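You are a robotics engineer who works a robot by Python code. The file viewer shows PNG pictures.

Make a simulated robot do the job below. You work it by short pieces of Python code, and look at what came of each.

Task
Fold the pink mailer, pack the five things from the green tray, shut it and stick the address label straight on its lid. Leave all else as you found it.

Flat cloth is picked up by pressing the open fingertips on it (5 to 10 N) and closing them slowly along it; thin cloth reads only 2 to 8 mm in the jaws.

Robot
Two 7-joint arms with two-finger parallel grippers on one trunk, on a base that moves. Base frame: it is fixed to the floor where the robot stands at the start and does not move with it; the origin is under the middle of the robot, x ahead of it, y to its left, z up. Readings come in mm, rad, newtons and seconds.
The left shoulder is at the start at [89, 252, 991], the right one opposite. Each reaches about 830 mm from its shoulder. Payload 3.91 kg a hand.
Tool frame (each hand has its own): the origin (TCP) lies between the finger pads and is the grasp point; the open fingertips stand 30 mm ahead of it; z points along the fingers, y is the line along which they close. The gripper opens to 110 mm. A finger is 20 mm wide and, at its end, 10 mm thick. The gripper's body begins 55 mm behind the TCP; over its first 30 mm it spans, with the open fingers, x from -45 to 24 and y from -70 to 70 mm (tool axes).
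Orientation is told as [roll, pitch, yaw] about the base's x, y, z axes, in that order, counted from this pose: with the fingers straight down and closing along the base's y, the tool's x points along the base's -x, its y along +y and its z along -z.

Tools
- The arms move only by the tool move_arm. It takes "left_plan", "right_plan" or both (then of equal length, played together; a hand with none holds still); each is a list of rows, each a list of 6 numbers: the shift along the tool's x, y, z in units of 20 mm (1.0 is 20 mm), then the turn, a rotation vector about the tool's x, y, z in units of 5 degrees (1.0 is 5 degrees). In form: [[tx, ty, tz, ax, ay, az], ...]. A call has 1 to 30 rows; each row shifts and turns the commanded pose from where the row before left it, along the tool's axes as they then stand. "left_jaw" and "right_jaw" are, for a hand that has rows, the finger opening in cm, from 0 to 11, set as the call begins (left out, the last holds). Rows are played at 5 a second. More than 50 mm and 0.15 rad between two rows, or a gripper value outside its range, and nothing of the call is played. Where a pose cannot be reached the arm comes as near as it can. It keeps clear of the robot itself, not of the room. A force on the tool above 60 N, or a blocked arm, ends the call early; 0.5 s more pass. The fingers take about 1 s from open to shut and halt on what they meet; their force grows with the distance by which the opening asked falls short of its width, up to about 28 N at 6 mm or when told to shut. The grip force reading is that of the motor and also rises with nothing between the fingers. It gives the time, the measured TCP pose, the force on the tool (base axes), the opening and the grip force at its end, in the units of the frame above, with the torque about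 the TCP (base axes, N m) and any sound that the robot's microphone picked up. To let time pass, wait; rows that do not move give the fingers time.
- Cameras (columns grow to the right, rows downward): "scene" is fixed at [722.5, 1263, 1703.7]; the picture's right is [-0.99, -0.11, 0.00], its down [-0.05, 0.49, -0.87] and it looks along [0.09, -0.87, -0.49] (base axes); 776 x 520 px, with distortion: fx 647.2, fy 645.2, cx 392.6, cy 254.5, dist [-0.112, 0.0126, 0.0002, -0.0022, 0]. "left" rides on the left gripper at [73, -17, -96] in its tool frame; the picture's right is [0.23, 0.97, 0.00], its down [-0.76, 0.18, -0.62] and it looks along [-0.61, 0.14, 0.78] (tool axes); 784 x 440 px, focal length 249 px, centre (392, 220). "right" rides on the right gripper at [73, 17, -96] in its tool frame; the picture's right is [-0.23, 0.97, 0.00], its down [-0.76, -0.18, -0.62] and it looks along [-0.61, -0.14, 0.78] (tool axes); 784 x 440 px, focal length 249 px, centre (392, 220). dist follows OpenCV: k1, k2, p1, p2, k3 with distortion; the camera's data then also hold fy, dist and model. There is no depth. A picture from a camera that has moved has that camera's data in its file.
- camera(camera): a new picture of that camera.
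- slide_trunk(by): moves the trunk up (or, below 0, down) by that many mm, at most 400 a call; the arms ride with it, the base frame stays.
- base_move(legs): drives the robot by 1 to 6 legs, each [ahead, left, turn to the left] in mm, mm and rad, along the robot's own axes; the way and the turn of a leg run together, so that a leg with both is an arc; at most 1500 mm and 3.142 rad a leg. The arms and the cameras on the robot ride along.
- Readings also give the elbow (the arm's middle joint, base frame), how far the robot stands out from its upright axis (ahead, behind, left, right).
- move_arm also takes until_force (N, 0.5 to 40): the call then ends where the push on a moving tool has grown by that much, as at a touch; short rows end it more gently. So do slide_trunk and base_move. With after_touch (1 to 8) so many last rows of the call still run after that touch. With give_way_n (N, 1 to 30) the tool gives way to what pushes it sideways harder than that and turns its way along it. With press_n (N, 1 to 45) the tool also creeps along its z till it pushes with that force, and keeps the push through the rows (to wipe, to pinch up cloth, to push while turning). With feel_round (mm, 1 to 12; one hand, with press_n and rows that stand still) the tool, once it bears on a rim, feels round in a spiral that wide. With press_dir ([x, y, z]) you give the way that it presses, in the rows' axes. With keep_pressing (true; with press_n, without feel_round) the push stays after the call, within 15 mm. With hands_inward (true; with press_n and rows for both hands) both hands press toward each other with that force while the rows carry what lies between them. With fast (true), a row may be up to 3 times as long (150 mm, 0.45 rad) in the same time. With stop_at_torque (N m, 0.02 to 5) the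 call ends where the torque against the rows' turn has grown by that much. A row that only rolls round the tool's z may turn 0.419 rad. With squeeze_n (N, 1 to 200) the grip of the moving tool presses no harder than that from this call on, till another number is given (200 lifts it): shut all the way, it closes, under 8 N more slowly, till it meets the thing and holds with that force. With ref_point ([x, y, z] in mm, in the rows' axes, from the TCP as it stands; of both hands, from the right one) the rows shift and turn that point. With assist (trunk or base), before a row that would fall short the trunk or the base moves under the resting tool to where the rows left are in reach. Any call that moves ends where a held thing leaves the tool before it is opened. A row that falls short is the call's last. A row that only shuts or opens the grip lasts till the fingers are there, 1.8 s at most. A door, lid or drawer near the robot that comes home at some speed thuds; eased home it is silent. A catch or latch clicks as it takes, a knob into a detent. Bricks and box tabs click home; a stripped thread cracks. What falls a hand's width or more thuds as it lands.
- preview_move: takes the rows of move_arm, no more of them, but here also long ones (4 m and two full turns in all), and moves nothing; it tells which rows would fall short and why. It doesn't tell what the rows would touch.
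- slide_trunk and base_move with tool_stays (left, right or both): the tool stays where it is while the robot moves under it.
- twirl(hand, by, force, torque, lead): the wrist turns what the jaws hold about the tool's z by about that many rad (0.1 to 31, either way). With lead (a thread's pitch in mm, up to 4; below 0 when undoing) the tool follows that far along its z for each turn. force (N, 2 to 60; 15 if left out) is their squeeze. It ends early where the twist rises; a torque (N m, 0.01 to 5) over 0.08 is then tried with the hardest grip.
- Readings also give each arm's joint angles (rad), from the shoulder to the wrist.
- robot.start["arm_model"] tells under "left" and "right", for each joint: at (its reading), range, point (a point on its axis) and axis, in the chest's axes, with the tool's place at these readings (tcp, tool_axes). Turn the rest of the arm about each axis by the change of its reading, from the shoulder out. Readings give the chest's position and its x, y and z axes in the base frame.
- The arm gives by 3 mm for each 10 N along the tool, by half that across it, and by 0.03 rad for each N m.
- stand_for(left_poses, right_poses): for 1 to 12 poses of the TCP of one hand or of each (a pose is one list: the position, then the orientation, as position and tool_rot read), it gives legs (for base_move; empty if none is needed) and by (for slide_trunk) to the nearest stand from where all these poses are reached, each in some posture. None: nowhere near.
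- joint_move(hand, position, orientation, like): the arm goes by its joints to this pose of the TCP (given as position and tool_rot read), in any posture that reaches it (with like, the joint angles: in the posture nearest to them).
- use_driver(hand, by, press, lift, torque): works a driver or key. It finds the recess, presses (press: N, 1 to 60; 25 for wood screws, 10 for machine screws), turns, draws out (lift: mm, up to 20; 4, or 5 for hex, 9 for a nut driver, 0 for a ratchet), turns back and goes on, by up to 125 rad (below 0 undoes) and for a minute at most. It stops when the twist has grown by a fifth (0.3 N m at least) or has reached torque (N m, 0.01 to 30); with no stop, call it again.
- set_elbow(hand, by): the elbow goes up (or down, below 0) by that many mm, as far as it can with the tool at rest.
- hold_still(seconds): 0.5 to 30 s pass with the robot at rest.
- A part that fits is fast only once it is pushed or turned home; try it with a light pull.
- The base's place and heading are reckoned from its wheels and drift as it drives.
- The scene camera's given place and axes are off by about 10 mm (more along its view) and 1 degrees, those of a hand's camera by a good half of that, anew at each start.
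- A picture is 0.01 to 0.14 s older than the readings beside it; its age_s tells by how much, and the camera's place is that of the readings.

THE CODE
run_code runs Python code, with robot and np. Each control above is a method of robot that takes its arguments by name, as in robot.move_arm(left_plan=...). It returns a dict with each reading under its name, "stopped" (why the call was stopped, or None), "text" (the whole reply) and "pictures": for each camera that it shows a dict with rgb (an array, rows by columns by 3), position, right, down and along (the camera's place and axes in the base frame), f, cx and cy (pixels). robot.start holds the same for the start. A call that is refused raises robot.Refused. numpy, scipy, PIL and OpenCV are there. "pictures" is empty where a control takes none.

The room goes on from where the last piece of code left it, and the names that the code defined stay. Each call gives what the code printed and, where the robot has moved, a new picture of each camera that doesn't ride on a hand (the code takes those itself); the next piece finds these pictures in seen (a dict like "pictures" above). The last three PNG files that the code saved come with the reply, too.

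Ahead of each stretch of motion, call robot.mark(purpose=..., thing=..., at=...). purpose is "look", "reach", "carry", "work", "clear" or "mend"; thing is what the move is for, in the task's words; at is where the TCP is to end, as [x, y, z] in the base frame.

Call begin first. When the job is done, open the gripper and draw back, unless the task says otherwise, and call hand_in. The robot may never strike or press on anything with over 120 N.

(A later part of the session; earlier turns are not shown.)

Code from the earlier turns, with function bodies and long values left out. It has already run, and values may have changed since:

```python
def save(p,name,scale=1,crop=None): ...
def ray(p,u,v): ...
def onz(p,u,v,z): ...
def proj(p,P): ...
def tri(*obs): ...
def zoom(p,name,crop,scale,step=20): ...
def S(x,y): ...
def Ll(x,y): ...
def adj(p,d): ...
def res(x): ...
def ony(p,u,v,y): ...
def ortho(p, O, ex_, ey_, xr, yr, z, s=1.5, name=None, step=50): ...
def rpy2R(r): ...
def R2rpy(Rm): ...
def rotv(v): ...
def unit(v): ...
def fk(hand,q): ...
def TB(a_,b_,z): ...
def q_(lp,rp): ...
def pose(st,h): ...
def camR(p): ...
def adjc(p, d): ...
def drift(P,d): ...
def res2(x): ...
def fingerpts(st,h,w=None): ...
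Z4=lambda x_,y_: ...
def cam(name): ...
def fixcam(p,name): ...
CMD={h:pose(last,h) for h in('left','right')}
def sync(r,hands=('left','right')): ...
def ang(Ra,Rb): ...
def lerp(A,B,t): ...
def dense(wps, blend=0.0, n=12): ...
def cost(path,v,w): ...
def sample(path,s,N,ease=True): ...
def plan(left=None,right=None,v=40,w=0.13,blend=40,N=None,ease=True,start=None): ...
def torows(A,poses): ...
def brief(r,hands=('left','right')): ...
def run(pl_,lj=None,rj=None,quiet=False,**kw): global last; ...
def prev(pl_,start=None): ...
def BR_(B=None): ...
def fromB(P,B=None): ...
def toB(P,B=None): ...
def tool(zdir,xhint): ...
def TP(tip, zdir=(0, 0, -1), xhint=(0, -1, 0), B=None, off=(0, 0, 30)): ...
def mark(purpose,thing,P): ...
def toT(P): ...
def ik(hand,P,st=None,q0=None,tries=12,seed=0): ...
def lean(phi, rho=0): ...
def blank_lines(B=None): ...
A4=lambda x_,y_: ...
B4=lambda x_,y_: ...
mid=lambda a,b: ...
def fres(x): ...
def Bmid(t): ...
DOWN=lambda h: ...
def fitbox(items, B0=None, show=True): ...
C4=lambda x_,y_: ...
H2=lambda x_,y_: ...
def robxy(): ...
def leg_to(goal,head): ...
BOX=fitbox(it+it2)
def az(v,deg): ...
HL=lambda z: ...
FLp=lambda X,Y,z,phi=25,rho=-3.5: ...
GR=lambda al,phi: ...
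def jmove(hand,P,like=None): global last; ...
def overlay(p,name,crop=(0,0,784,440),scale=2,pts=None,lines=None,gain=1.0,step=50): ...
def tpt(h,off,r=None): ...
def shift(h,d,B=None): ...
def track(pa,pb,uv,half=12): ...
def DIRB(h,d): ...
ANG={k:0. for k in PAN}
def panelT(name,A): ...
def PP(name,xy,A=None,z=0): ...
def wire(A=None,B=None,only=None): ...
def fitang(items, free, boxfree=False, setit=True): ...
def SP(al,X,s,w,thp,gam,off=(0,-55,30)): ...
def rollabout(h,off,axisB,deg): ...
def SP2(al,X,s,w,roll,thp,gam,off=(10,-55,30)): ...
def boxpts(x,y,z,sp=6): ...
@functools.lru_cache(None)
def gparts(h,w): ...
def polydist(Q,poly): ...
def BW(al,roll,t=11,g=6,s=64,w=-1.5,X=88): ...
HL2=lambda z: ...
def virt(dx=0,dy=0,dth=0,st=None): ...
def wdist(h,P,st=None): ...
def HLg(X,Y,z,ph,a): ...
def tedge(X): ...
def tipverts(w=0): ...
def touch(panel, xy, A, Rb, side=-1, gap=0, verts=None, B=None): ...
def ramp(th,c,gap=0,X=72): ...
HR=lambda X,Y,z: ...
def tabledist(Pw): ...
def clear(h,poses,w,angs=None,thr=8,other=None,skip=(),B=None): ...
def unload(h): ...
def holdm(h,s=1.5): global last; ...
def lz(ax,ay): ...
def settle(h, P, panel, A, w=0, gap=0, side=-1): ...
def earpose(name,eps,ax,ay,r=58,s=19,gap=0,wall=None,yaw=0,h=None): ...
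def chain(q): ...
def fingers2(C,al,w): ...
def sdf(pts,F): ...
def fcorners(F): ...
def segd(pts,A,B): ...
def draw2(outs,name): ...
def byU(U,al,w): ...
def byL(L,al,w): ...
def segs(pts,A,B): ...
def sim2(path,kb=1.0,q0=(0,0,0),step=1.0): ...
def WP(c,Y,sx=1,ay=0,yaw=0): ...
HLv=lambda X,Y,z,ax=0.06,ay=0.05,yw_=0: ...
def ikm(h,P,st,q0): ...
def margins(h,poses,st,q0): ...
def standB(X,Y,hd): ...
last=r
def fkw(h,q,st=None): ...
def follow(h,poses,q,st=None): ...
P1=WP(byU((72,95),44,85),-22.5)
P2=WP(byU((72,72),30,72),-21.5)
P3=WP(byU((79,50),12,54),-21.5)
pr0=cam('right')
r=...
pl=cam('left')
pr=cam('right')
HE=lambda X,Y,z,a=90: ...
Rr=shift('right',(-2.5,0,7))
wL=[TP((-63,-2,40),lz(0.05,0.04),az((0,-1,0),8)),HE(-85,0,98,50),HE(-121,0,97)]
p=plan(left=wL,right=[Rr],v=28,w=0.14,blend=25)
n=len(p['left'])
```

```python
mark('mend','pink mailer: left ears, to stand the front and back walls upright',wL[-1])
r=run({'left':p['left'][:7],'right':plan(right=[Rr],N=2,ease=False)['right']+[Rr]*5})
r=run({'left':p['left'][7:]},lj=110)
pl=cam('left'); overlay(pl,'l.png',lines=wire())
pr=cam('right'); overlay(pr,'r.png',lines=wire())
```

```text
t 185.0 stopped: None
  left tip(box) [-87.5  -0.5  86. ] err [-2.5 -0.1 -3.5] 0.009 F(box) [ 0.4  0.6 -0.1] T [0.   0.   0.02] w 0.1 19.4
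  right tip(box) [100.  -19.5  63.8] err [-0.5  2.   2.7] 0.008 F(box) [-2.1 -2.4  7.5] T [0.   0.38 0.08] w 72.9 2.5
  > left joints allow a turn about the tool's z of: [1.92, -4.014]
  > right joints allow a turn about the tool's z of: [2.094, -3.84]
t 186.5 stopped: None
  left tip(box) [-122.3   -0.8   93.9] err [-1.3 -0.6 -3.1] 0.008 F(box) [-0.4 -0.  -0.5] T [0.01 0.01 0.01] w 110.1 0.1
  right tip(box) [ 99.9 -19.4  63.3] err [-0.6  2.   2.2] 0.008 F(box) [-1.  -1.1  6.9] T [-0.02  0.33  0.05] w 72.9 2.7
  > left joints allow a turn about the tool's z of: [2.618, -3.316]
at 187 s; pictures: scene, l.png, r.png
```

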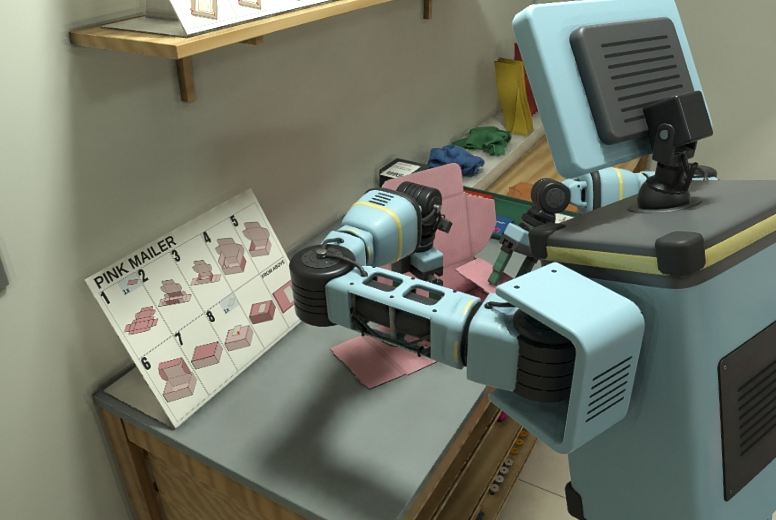

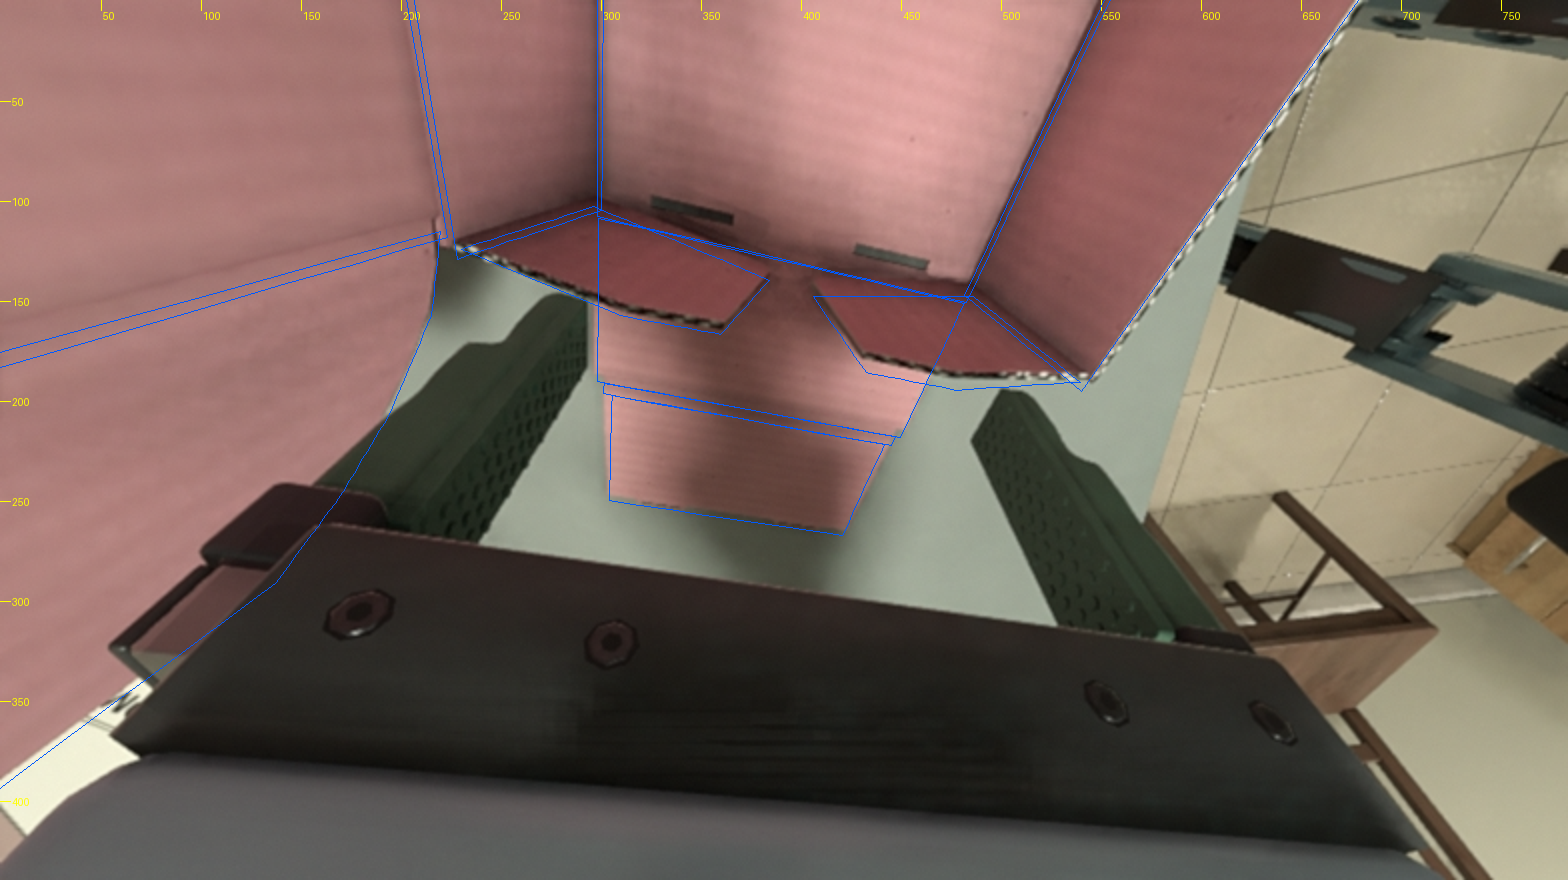

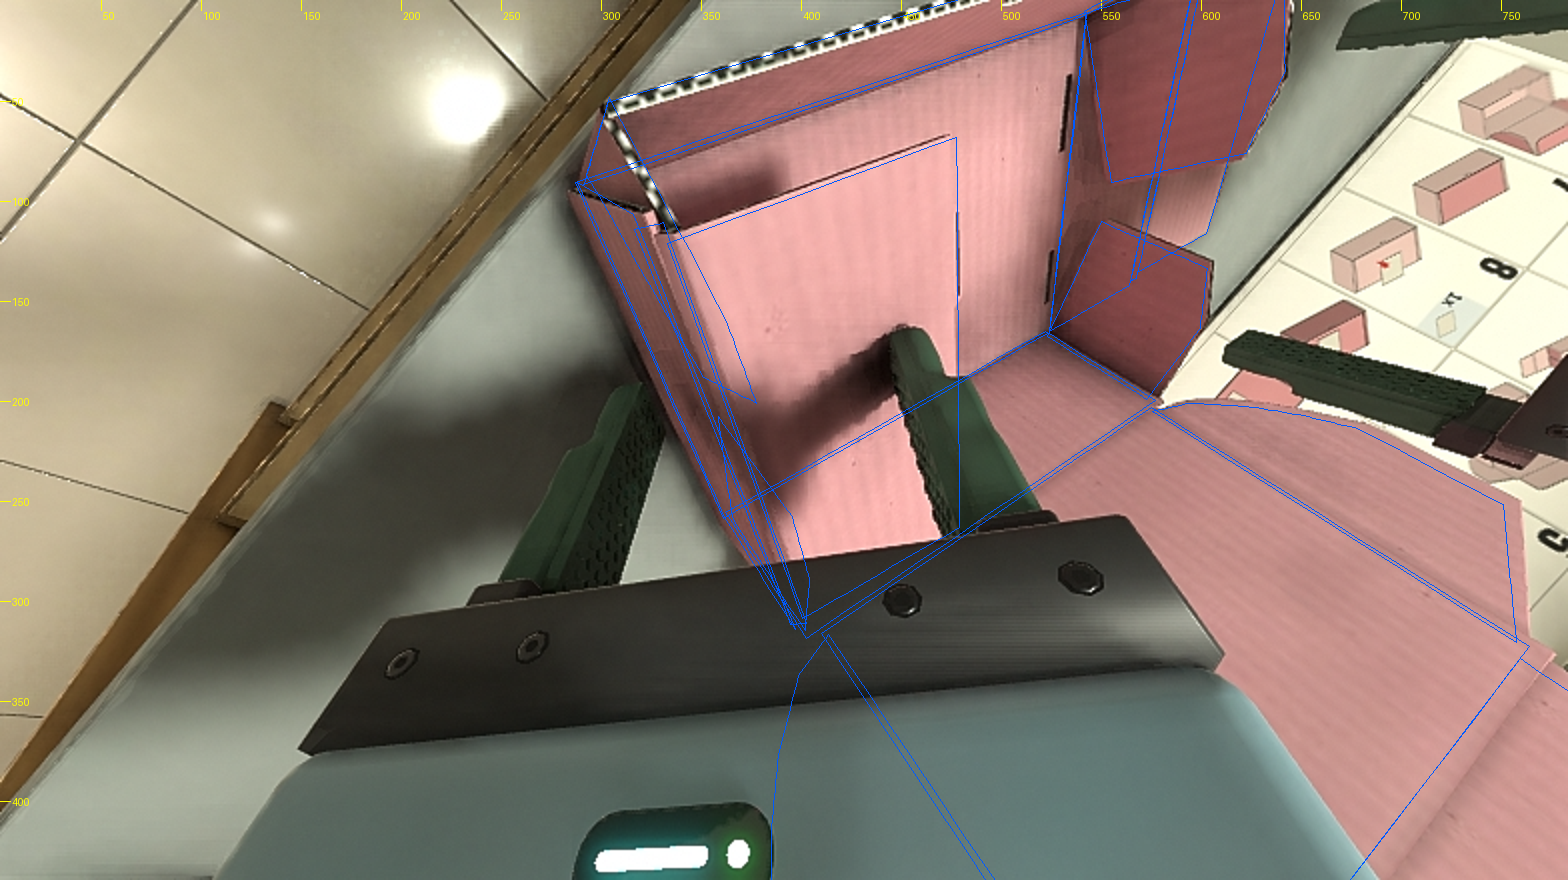

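```python
for nm,a_,b_ in(('eb tip',(722,323),(1213,262)),('eb peak',(620,307),(1210,315)),('ef tip',(863,356),(1247,157)),('ef peak',(950,375),(1287,75))):
    P,e=tri((pl,*H2(*a_)),(pr,*H2(*b_))); print(nm,toB(P).round(1),np.round(e,1))
print(tpt('left',(0,55,30)),tpt('left',(0,-55,30)))
```

```text
eb tip [-119.    21.6   76.9] [2.5 2.5]
eb peak [-118.6   48.1   82.6] [4.1 4.1]
ef tip [-120.   -22.1   76.8] [1.9 1.9]
ef peak [-118.2  -49.4   81.6] [2.3 2.3]
[-122.4202  -55.8035   94.341 ] [-122.1428   54.1926   93.461 ]
at 187 s; pictures: none, as the robot has not moved
```

```python
mark('work','pink mailer: press the left ears to stand the walls upright',HE(-118,0,70))
P=shift('left',(3.2,0.8,-8))
r=run({'left':[P,shift('left',(3.2,0.8,-12)),shift('left',(3.2,0.8,-16.5))]})
for w_,dz in((97,-3),(84,-3.5)):
    r=run({'left':[shift('left',(0,0,dz))]},lj=w_)
ANG.update(front=85,back=85,efL=88,ebL=88)
pl=cam('left'); overlay(pl,'l.png',lines=wire())
pr=cam('right'); overlay(pr,'r.png',lines=wire())
```

```text
t 187.7 stopped: None
  left tip(box) [-120.9    0.9   81.4] err [-2.9  0.2  0.9] 0.008 F(box) [-0.4 -1.4  5.5] T [0.29 0.01 0.04] w 109.8 0.1
  right tip(box) [100.  -19.5  63.3] err [-0.5  2.   2.2] 0.005 F(box) [-1.1 -0.7  7. ] T [0.02 0.32 0.02] w 72.8 2.4
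  > left joints allow a turn about the tool's z of: [2.618, -3.316]
t 188.3 stopped: None
  left tip(box) [-119.7    0.7   78.7] err [-1.6  0.   1.2] 0.011 F(box) [-0.6 -1.6  9. ] T [0.06 0.01 0.03] w 96.4 0.1
  right tip(box) [101.7 -19.5  59.7] err [ 0.9  2.  -1.3] 0.005 F(box) [-0.   0.8  2.8] T [ 0.03  0.07 -0.02] w 72.3 0.7
  > left joints allow a turn about the tool's z of: [2.618, -3.316]
t 189.0 stopped: None
  left tip(box) [-119.5    0.7   76.2] err [-1.6  0.   2.2] 0.006 F(box) [-1.8 -0.8  7.6] T [0.08 0.01 0.05] w 83.8 0.1
  right tip(box) [101.4 -19.7  59.8] err [ 0.7  1.8 -1.2] 0.005 F(box) [-0.   1.6  1.4] T [ 0.03  0.03 -0.04] w 72.1 0.2
  > left joints allow a turn about the tool's z of: [2.618, -3.316]
at 189 s; pictures: scene, l.png, r.png
```

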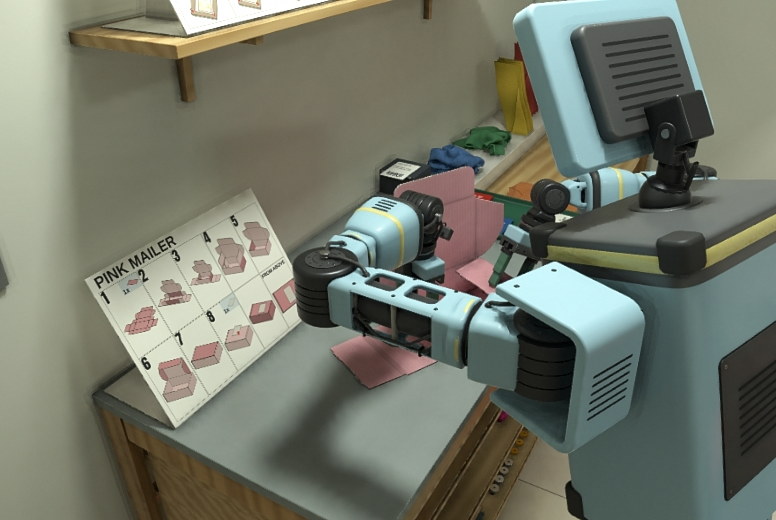

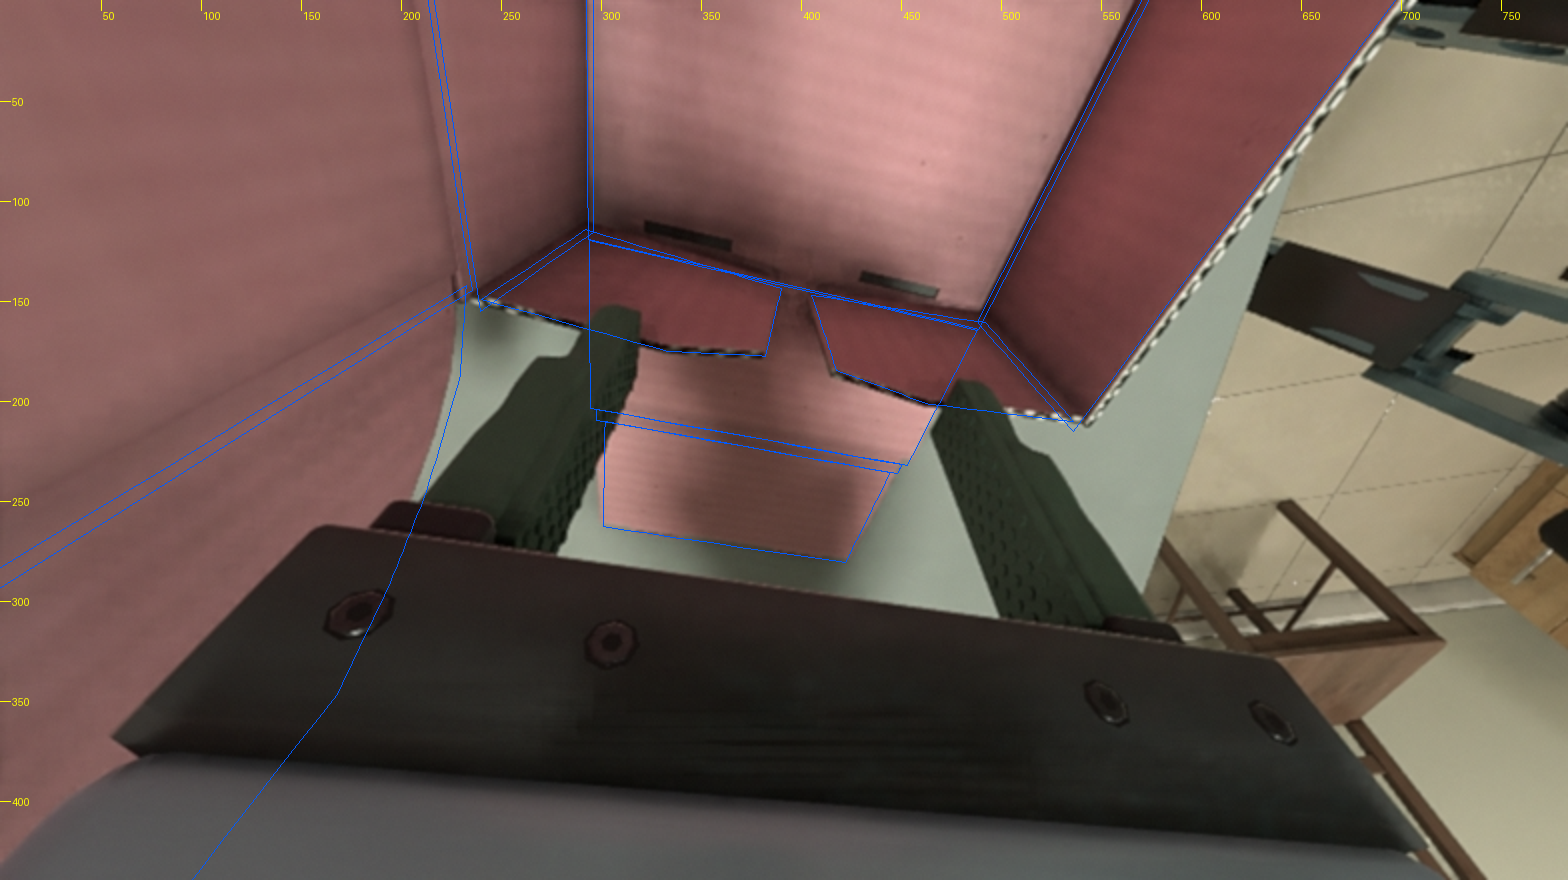

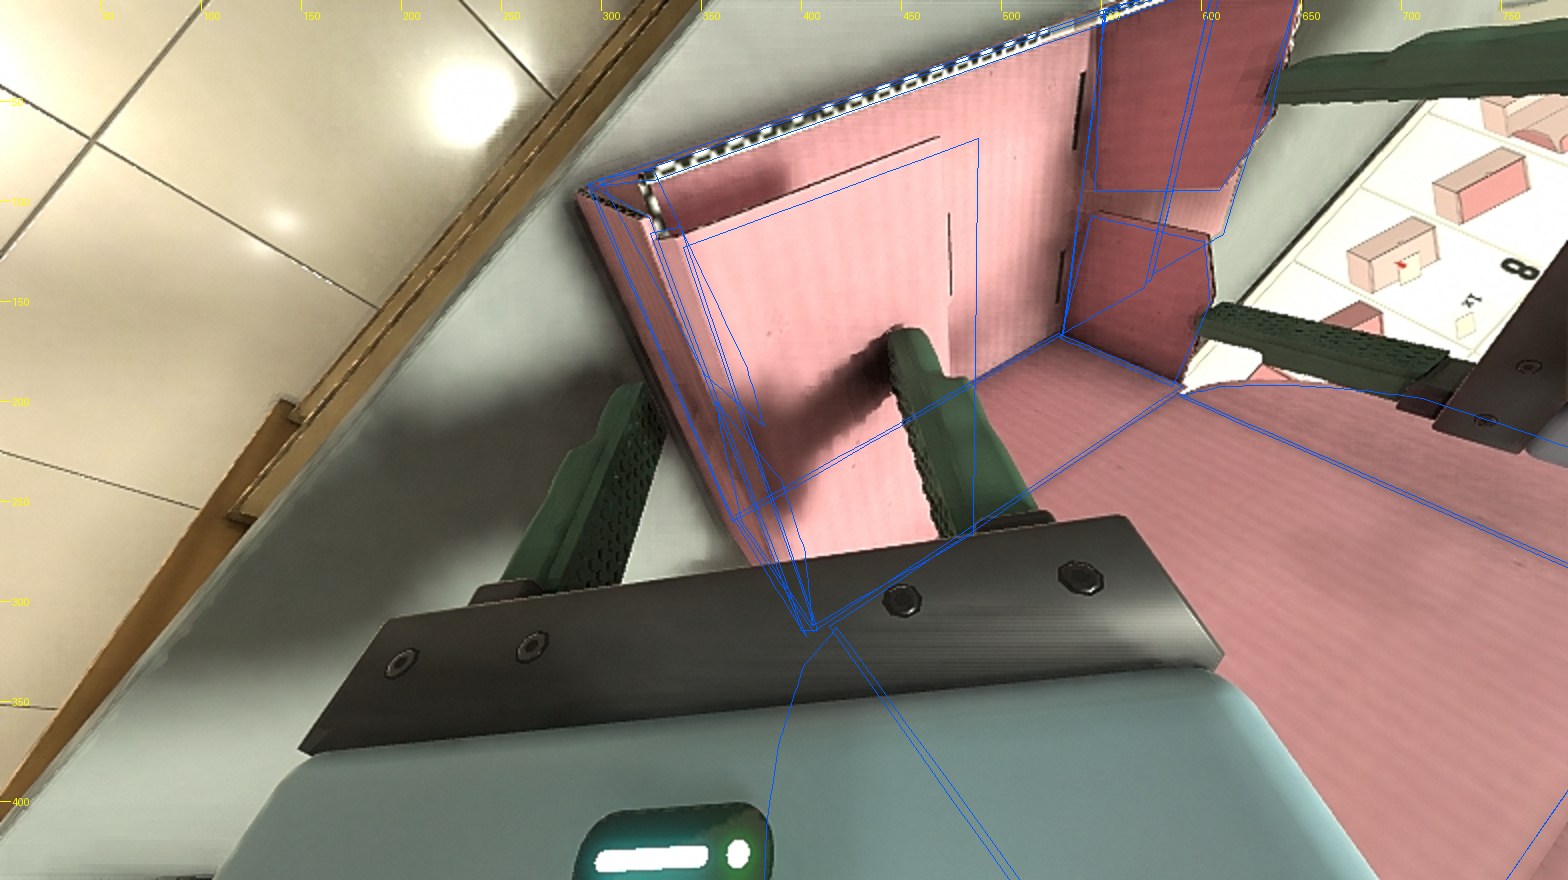

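```python
r=run({'left':[shift('left',(0,0,-5.0))]},lj=71)
r=run({'left':[CMD['left']]*2},press_n=14,press_dir=DOWN('left'),keep_pressing=True)
P3=WP(byU((78,50),13,56),-20)
mark('work','pink mailer: right side wall',P3)
r=run(plan(right=[P3],v=7,w=0.07,ease=False),rj=56)
ANG.update(front=90,back=90,outR=86,stripR=75,inR=53,efR=90,ebR=90)
pl=cam('left'); overlay(pl,'l.png',lines=wire())
pr=cam('right'); overlay(pr,'r.png',(200,0,600,300),3.5,lines=wire())
```

```text
t 189.7 stopped: None
  left tip(box) [-118.8    1.7   72.4] err [-0.8  1.   3.4] 0.005 F(box) [-0.9  0.3 13. ] T [0.15 0.03 0.03] w 70.4 0.1
  right tip(box) [101.4 -19.8  59.6] err [ 0.7  1.7 -1.4] 0.005 F(box) [ 1.4 -0.3  1.6] T [-0.01  0.07 -0.02] w 72.1 0.1
  > left joints allow a turn about the tool's z of: [2.618, -3.316]
t 190.3 stopped: None
  left tip(box) [-118.7    1.8   72.4] err [0. 0. 0.] 0.0 F(box) [-1.6 -0.2 14.5] T [ 0.13 -0.    0.03] w 70.2 0.1
  right tip(box) [101.5 -19.9  59.6] err [ 0.7  1.6 -1.4] 0.005 F(box) [0.1 0.2 1.6] T [ 0.02  0.06 -0.04] w 72.1 0.0
  > left_mean force: [0.98, 0.04, 12.87]
  > right_mean force: [0.1, -0.5, 1.08]
  > left joints allow a turn about the tool's z of: [2.618, -3.316]
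t 191.7 stopped: None
  left tip(box) [-118.7    1.8   72.4] err [0. 0. 0.] 0.001 F(box) [ 0.3  0.4 12.5] T [ 0.16 -0.01  0.04] w 70.1 0.0
  right tip(box) [105.3 -20.1  43.1] err [-0.1 -0.  -0.5] 0.006 F(box) [-0.7 -0.7  1. ] T [-0.01  0.03  0.01] w 56.2 0.2
  > right joints allow a turn about the tool's z of: [1.745, -4.014]
at 192 s; pictures: scene, l.png, r.png
```

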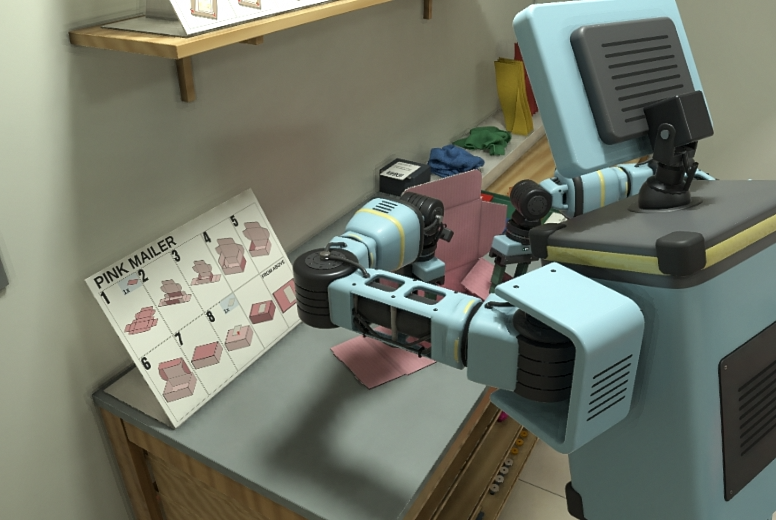

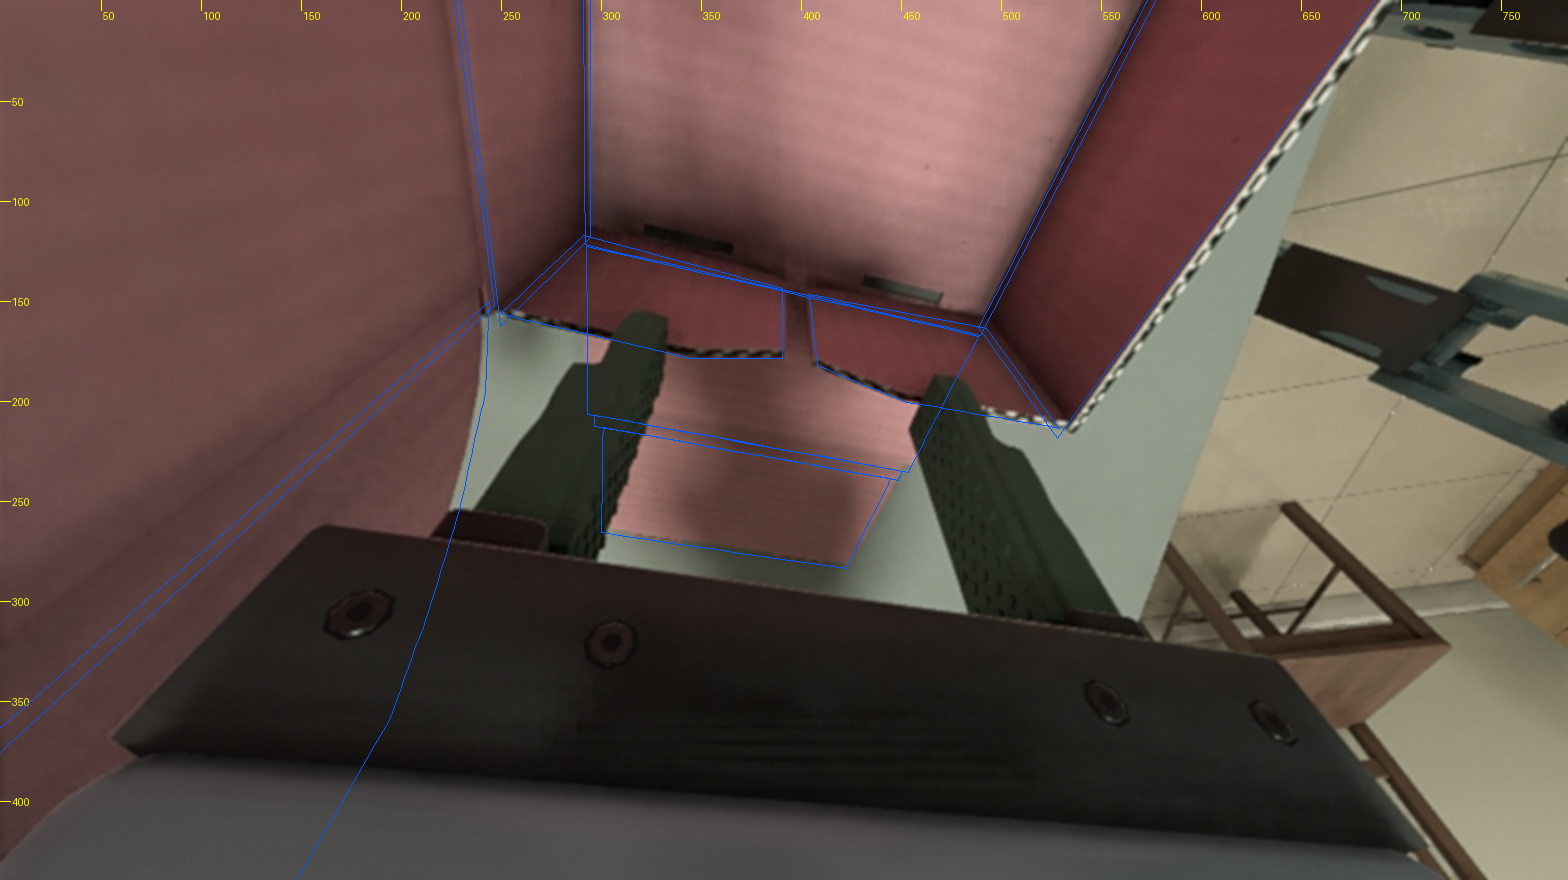

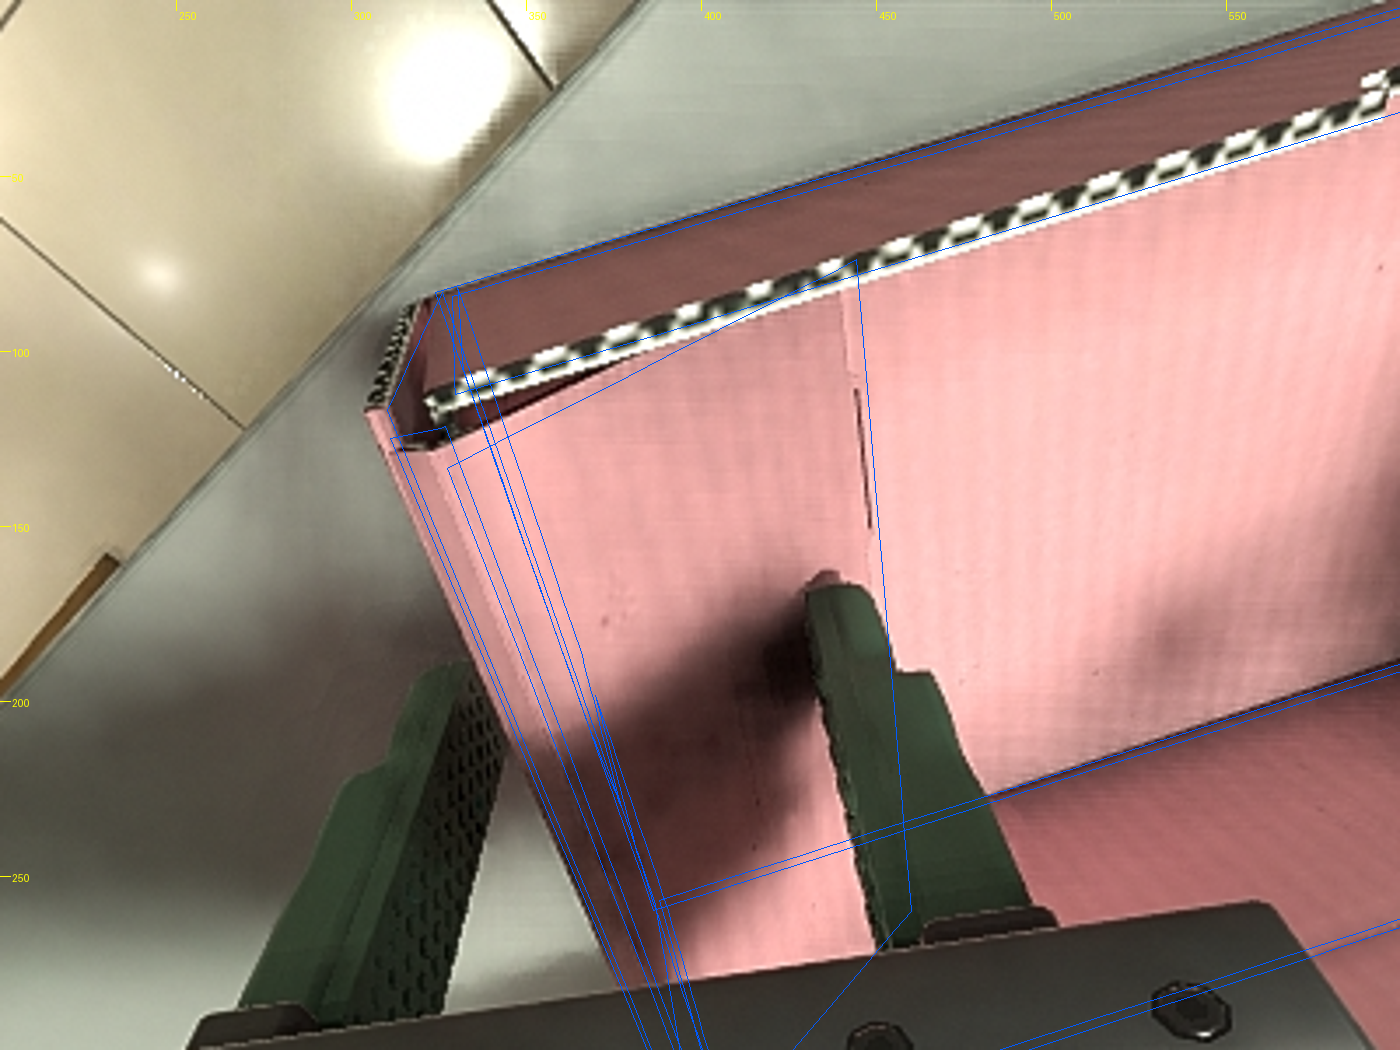

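```python
BOX['c']=fromB((2,0,0))[:2]
P4=WP(byU((91,34),0,40),-18); P5=WP((117.2,27,0,24),-18)
mark('work','pink mailer: right side wall, tabs into their slots',P5)
r=run(plan(right=[P4],v=7,w=0.07,ease=False),rj=40)
r=run(plan(right=[P5],v=5,ease=False),rj=24)
ANG.update(outR=86,stripR=85,inR=83)
pr0=cam('right'); overlay(pr0,'r0.png',(200,0,600,300),3.5)
r=run({'right':[P5]*3},rj=0)
ANG.update(outR=90,stripR=90,inR=90)
pr=cam('right'); overlay(pr,'r.png',(200,0,600,300),3.5)
print(r['text'])
```

```text
t 193.2 stopped: None
  left tip(box) [-120.6    1.7   72.4] err [ 0.1 -0.1  0. ] 0.0 F(box) [-0.1  0.2 13.5] T [0.13 0.02 0.02] w 70.1 0.1
  right tip(box) [110.3 -16.6  32.4] err [-0.8  1.5 -1.6] 0.005 F(box) [-1.5  0.7  0.4] T [0.01 0.09 0.01] w 40.3 1.4
  > right joints allow a turn about the tool's z of: [1.745, -4.189]
t 193.9 stopped: None
  left tip(box) [-120.6    1.7   72.3] err [ 0.  -0.1 -0.1] 0.0 F(box) [-1.7 -0.3 13.9] T [0.16 0.   0.  ] w 70.1 0.1
  right tip(box) [116.1 -17.   26.4] err [-1.1  0.9 -0.6] 0.004 F(box) [-2.3  0.5  2.2] T [ 0.03  0.12 -0.04] w 24.9 1.1
  > right joints allow a turn about the tool's z of: [1.745, -4.189]
t 194.8 stopped: None
  left tip(box) [-120.2    1.6   72.3] err [ 0.5 -0.2 -0.1] 0.002 F(box) [-1.6 -0.  13.4] T [0.13 0.03 0.  ] w 70.7 0.0
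  right tip(box) [120.1 -16.3  25.9] err [ 2.8  1.8 -1.1] 0.007 F(box) [ 4.9 -1.5  1.3] T [0.04 0.22 0.05] w 8.8 28.1
  > left_mean force: [0.91, 0.93, 13.57]
  > right_mean force: [-2.12, -1.18, 1.82]
  > right joints allow a turn about the tool's z of: [1.745, -4.189]
time_s: 194.8
left_position: [781.9, 197.3, 964.8]
left_tool_rot: [0.001, -0.005, 0.695]
left_contact_force: [1.2, 1.0, 13.4]
left_mean force: [0.91, 0.93, 13.57]
left_still pressing with: 14
left_ft_torque: [-0.08, -0.11, 0.0]
left_width: 70.7
left_finger_force: 0.0
left_joint angles: [1.857, 0.497, -1.581, 1.686, -1.641, 1.538, -0.384]
left_elbow: [900.2, 479.5, 1168.5]
right_position: [585.9, 57.6, 918.4]
right_tool_rot: [-0.004, 0.004, -0.874]
right_contact_force: [-4.7, -2.0, 1.3]
right_mean force: [-2.12, -1.18, 1.82]
right_ft_torque: [0.11, -0.2, 0.05]
right_width: 8.8
right_finger_force: 28.1
right_joint angles: [1.848, 0.552, -1.712, 1.763, 1.466, -1.408, 1.225]
right_elbow: [293.6, -20.1, 1162.0]
right joints allow a turn about the tool's z of: [1.745, -4.189]
trunk travel left (down, up): [-449.0, 65.0]
robot x, y, heading: [381.0, 506.5, -0.872]
stands out: [550.0, 280.0, 447.0, 469.0]
chest position: [396.4, 482.1, 1198.7]
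chest axes: [[0.6017, -0.7164, -0.3533], [0.7659, 0.643, 0.0005], [0.2268, -0.2709, 0.9355]]
at 195 s; pictures: scene, r0.png, r.png
```

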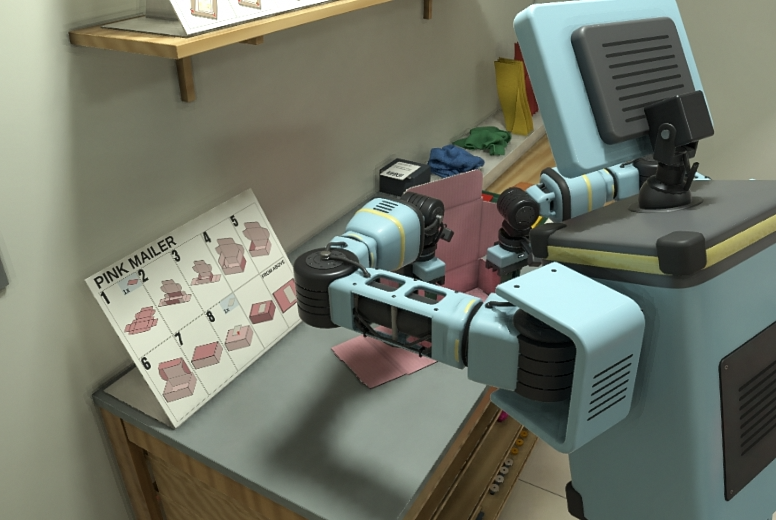

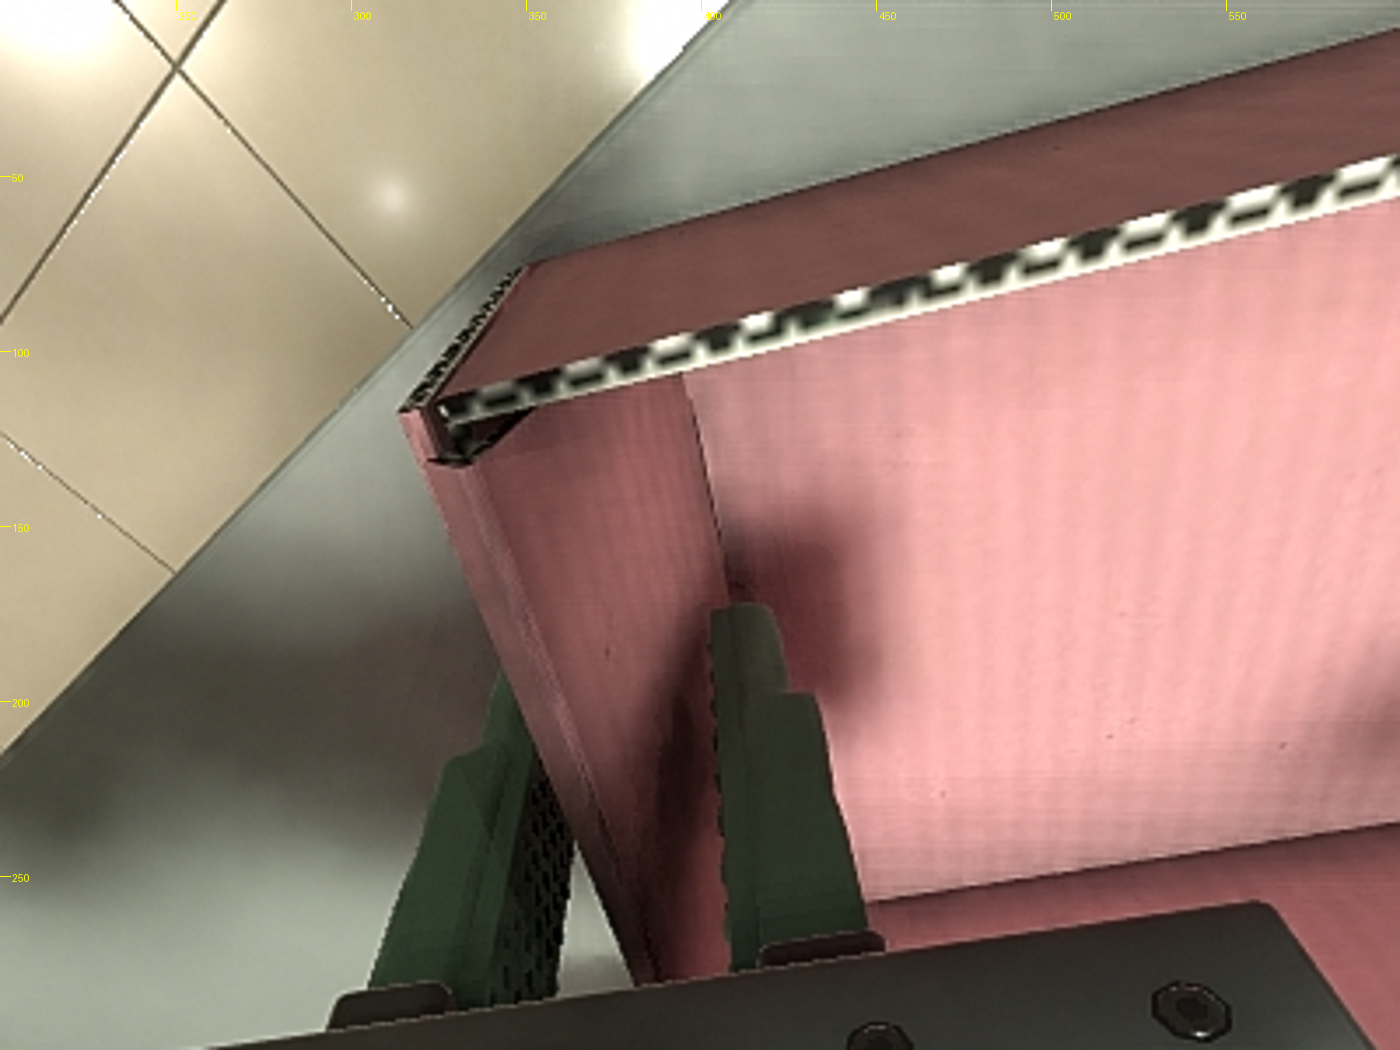

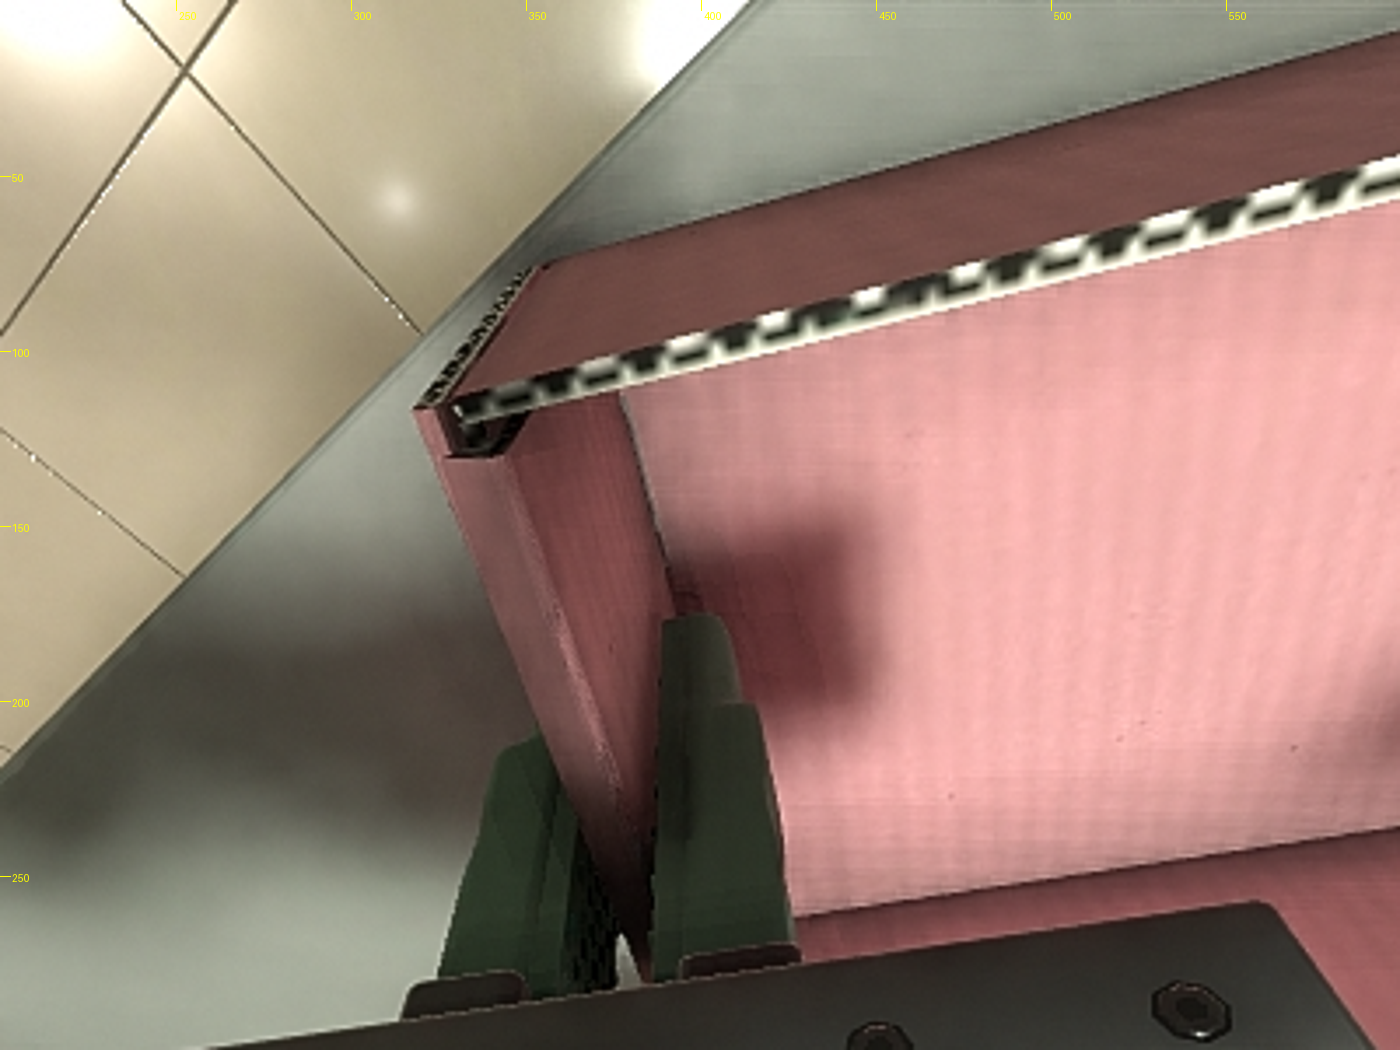

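```python
zoom(pr,'r0.png',(310,100,420,210),9,10)
r=run({'right':[shift('right',(2,1,-2)),shift('right',(2,1,-4)),shift('right',(2,1,-6.5))]})
print([k for k in r if 'sound' in k or 'heard' in k],[l for l in r['text'].split('\n') if 'click' in l or 'sound' in l])
pr=cam('right'); zoom(pr,'r.png',(310,100,420,210),9,10)
```

```text
t 196.0 stopped: None
  left tip(box) [-120.2    1.6   72.3] err [ 0.4 -0.2 -0.1] 0.0 F(box) [-1.   1.3 16.4] T [ 0.08  0.02 -0.03] w 70.6 0.1
  right tip(box) [120.2 -16.3  25.8] err [0.9 0.8 5.3] 0.007 F(box) [ 4.3 -3.9 13.4] T [-0.05  0.09  0.04] w 8.2 27.8
  > right joints allow a turn about the tool's z of: [1.745, -4.189]
[] []
at 196 s; pictures: scene, r0.png, r.png
```

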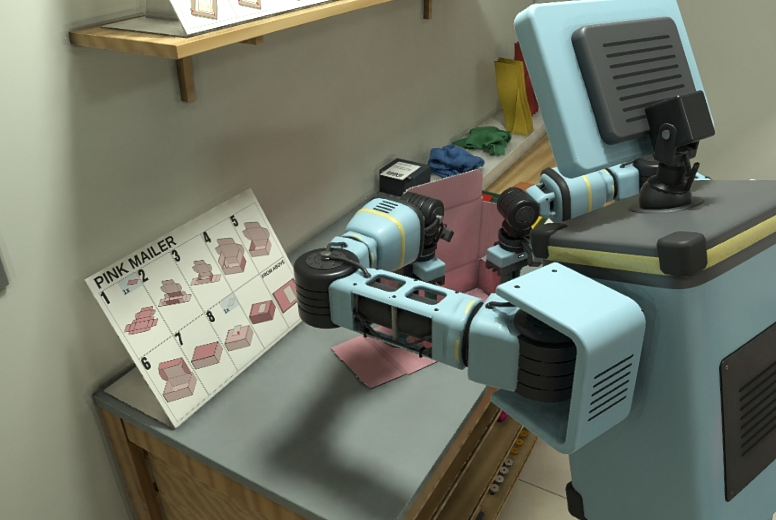

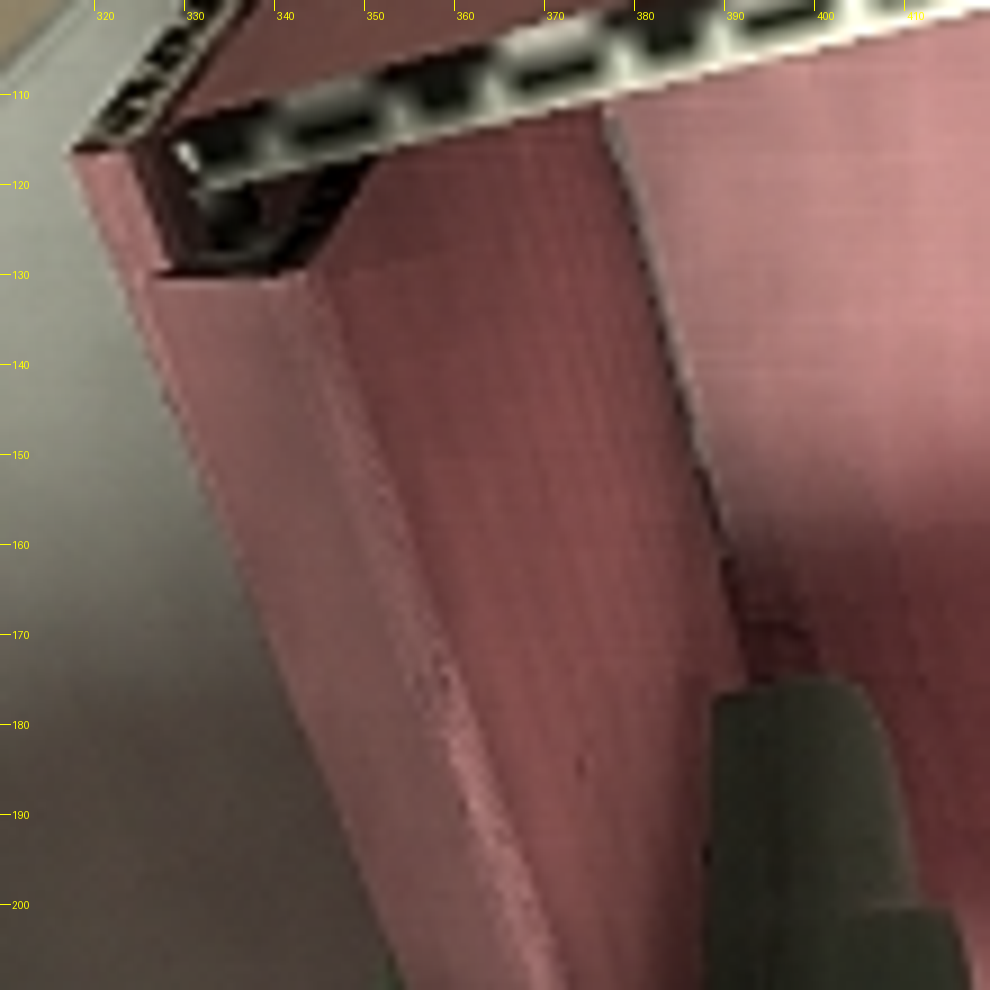

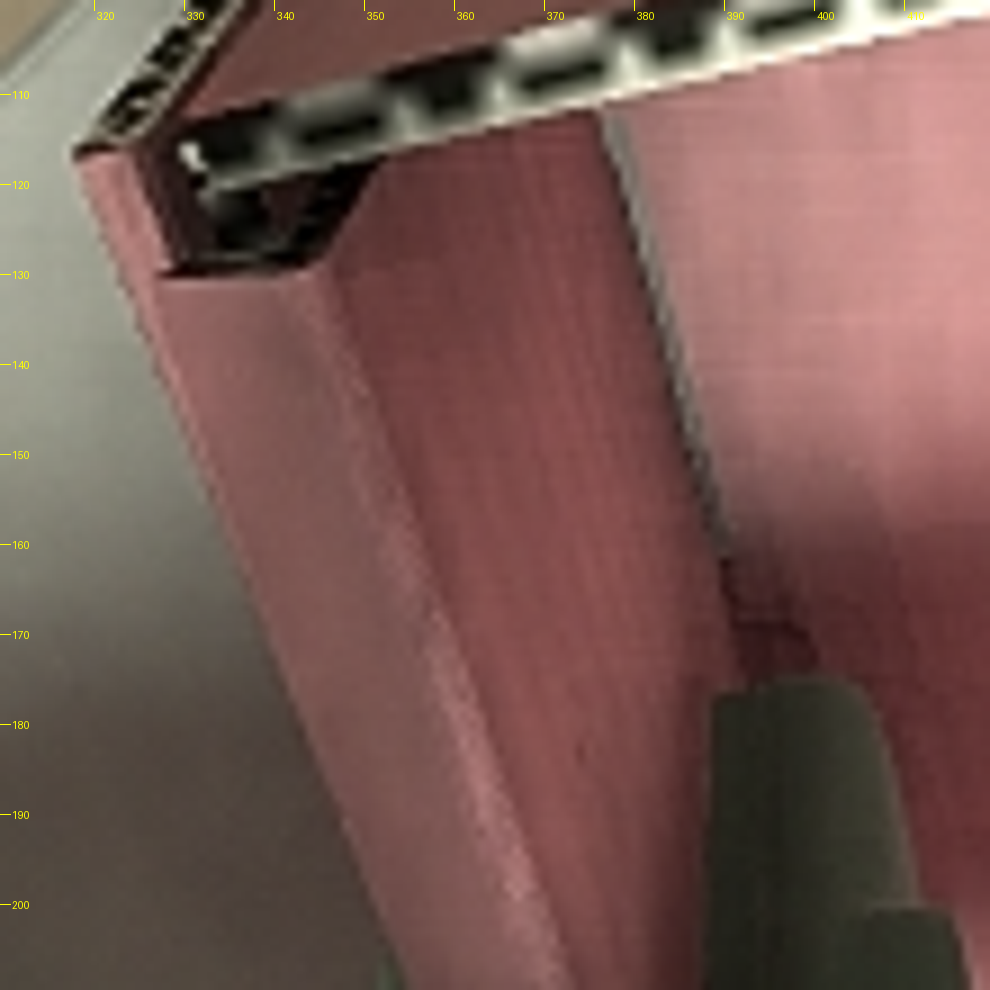

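```python
slot=[fromB([(112.8,-58.5,0),(117.2,-58.5,0),(117.2,-26,0),(112.8,-26,0),(112.8,-58.5,0)])]
def sect(A,Y):
    L=[]
    for k,x0,x1,y in(('outR',120.5,199,-80),('stripR',199,205.5,-77),('inR',205.5,282,-76.5)):
        L.append(fromB([PP(k,(x,y,z),A) for x,z in((x0,0),(x1,0),(x1,-3),(x0,-3),(x0,0))]))
    L.append(fromB([PP('inR',(282,y,-3),A) for y in(-76,0)])); L.append(fromB([PP('inR',(205.5,y,-3),A) for y in(-76,-20)]))
    return L
overlay(pr,'r.png',(300,70,420,200),8,lines=slot+sect({'outR':90,'stripR':90,'inR':90},0)+wire(only=['front']),step=10)
print(toB(pr['position']))
print([k for k in r.keys()])
```

```text
[ 94.4516 -96.7811 156.9516]
['stopped', 'text', 'time_s', 'left_position', 'left_tool_rot', 'left_contact_force', 'left_still pressing with', 'left_ft_torque', 'left_width', 'left_finger_force', 'left_joint angles', 'left_elbow', 'right_position', 'right_tool_rot', 'right_contact_force', 'right_ft_torque', 'right_width', 'right_finger_force', 'right_joint angles', 'right_elbow', "right joints allow a turn about the tool's z of", 'trunk travel left (down, up)', 'robot x, y, heading', 'stands out', 'chest position', 'chest axes', 'pictures']
at 196 s; pictures: r.png
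```

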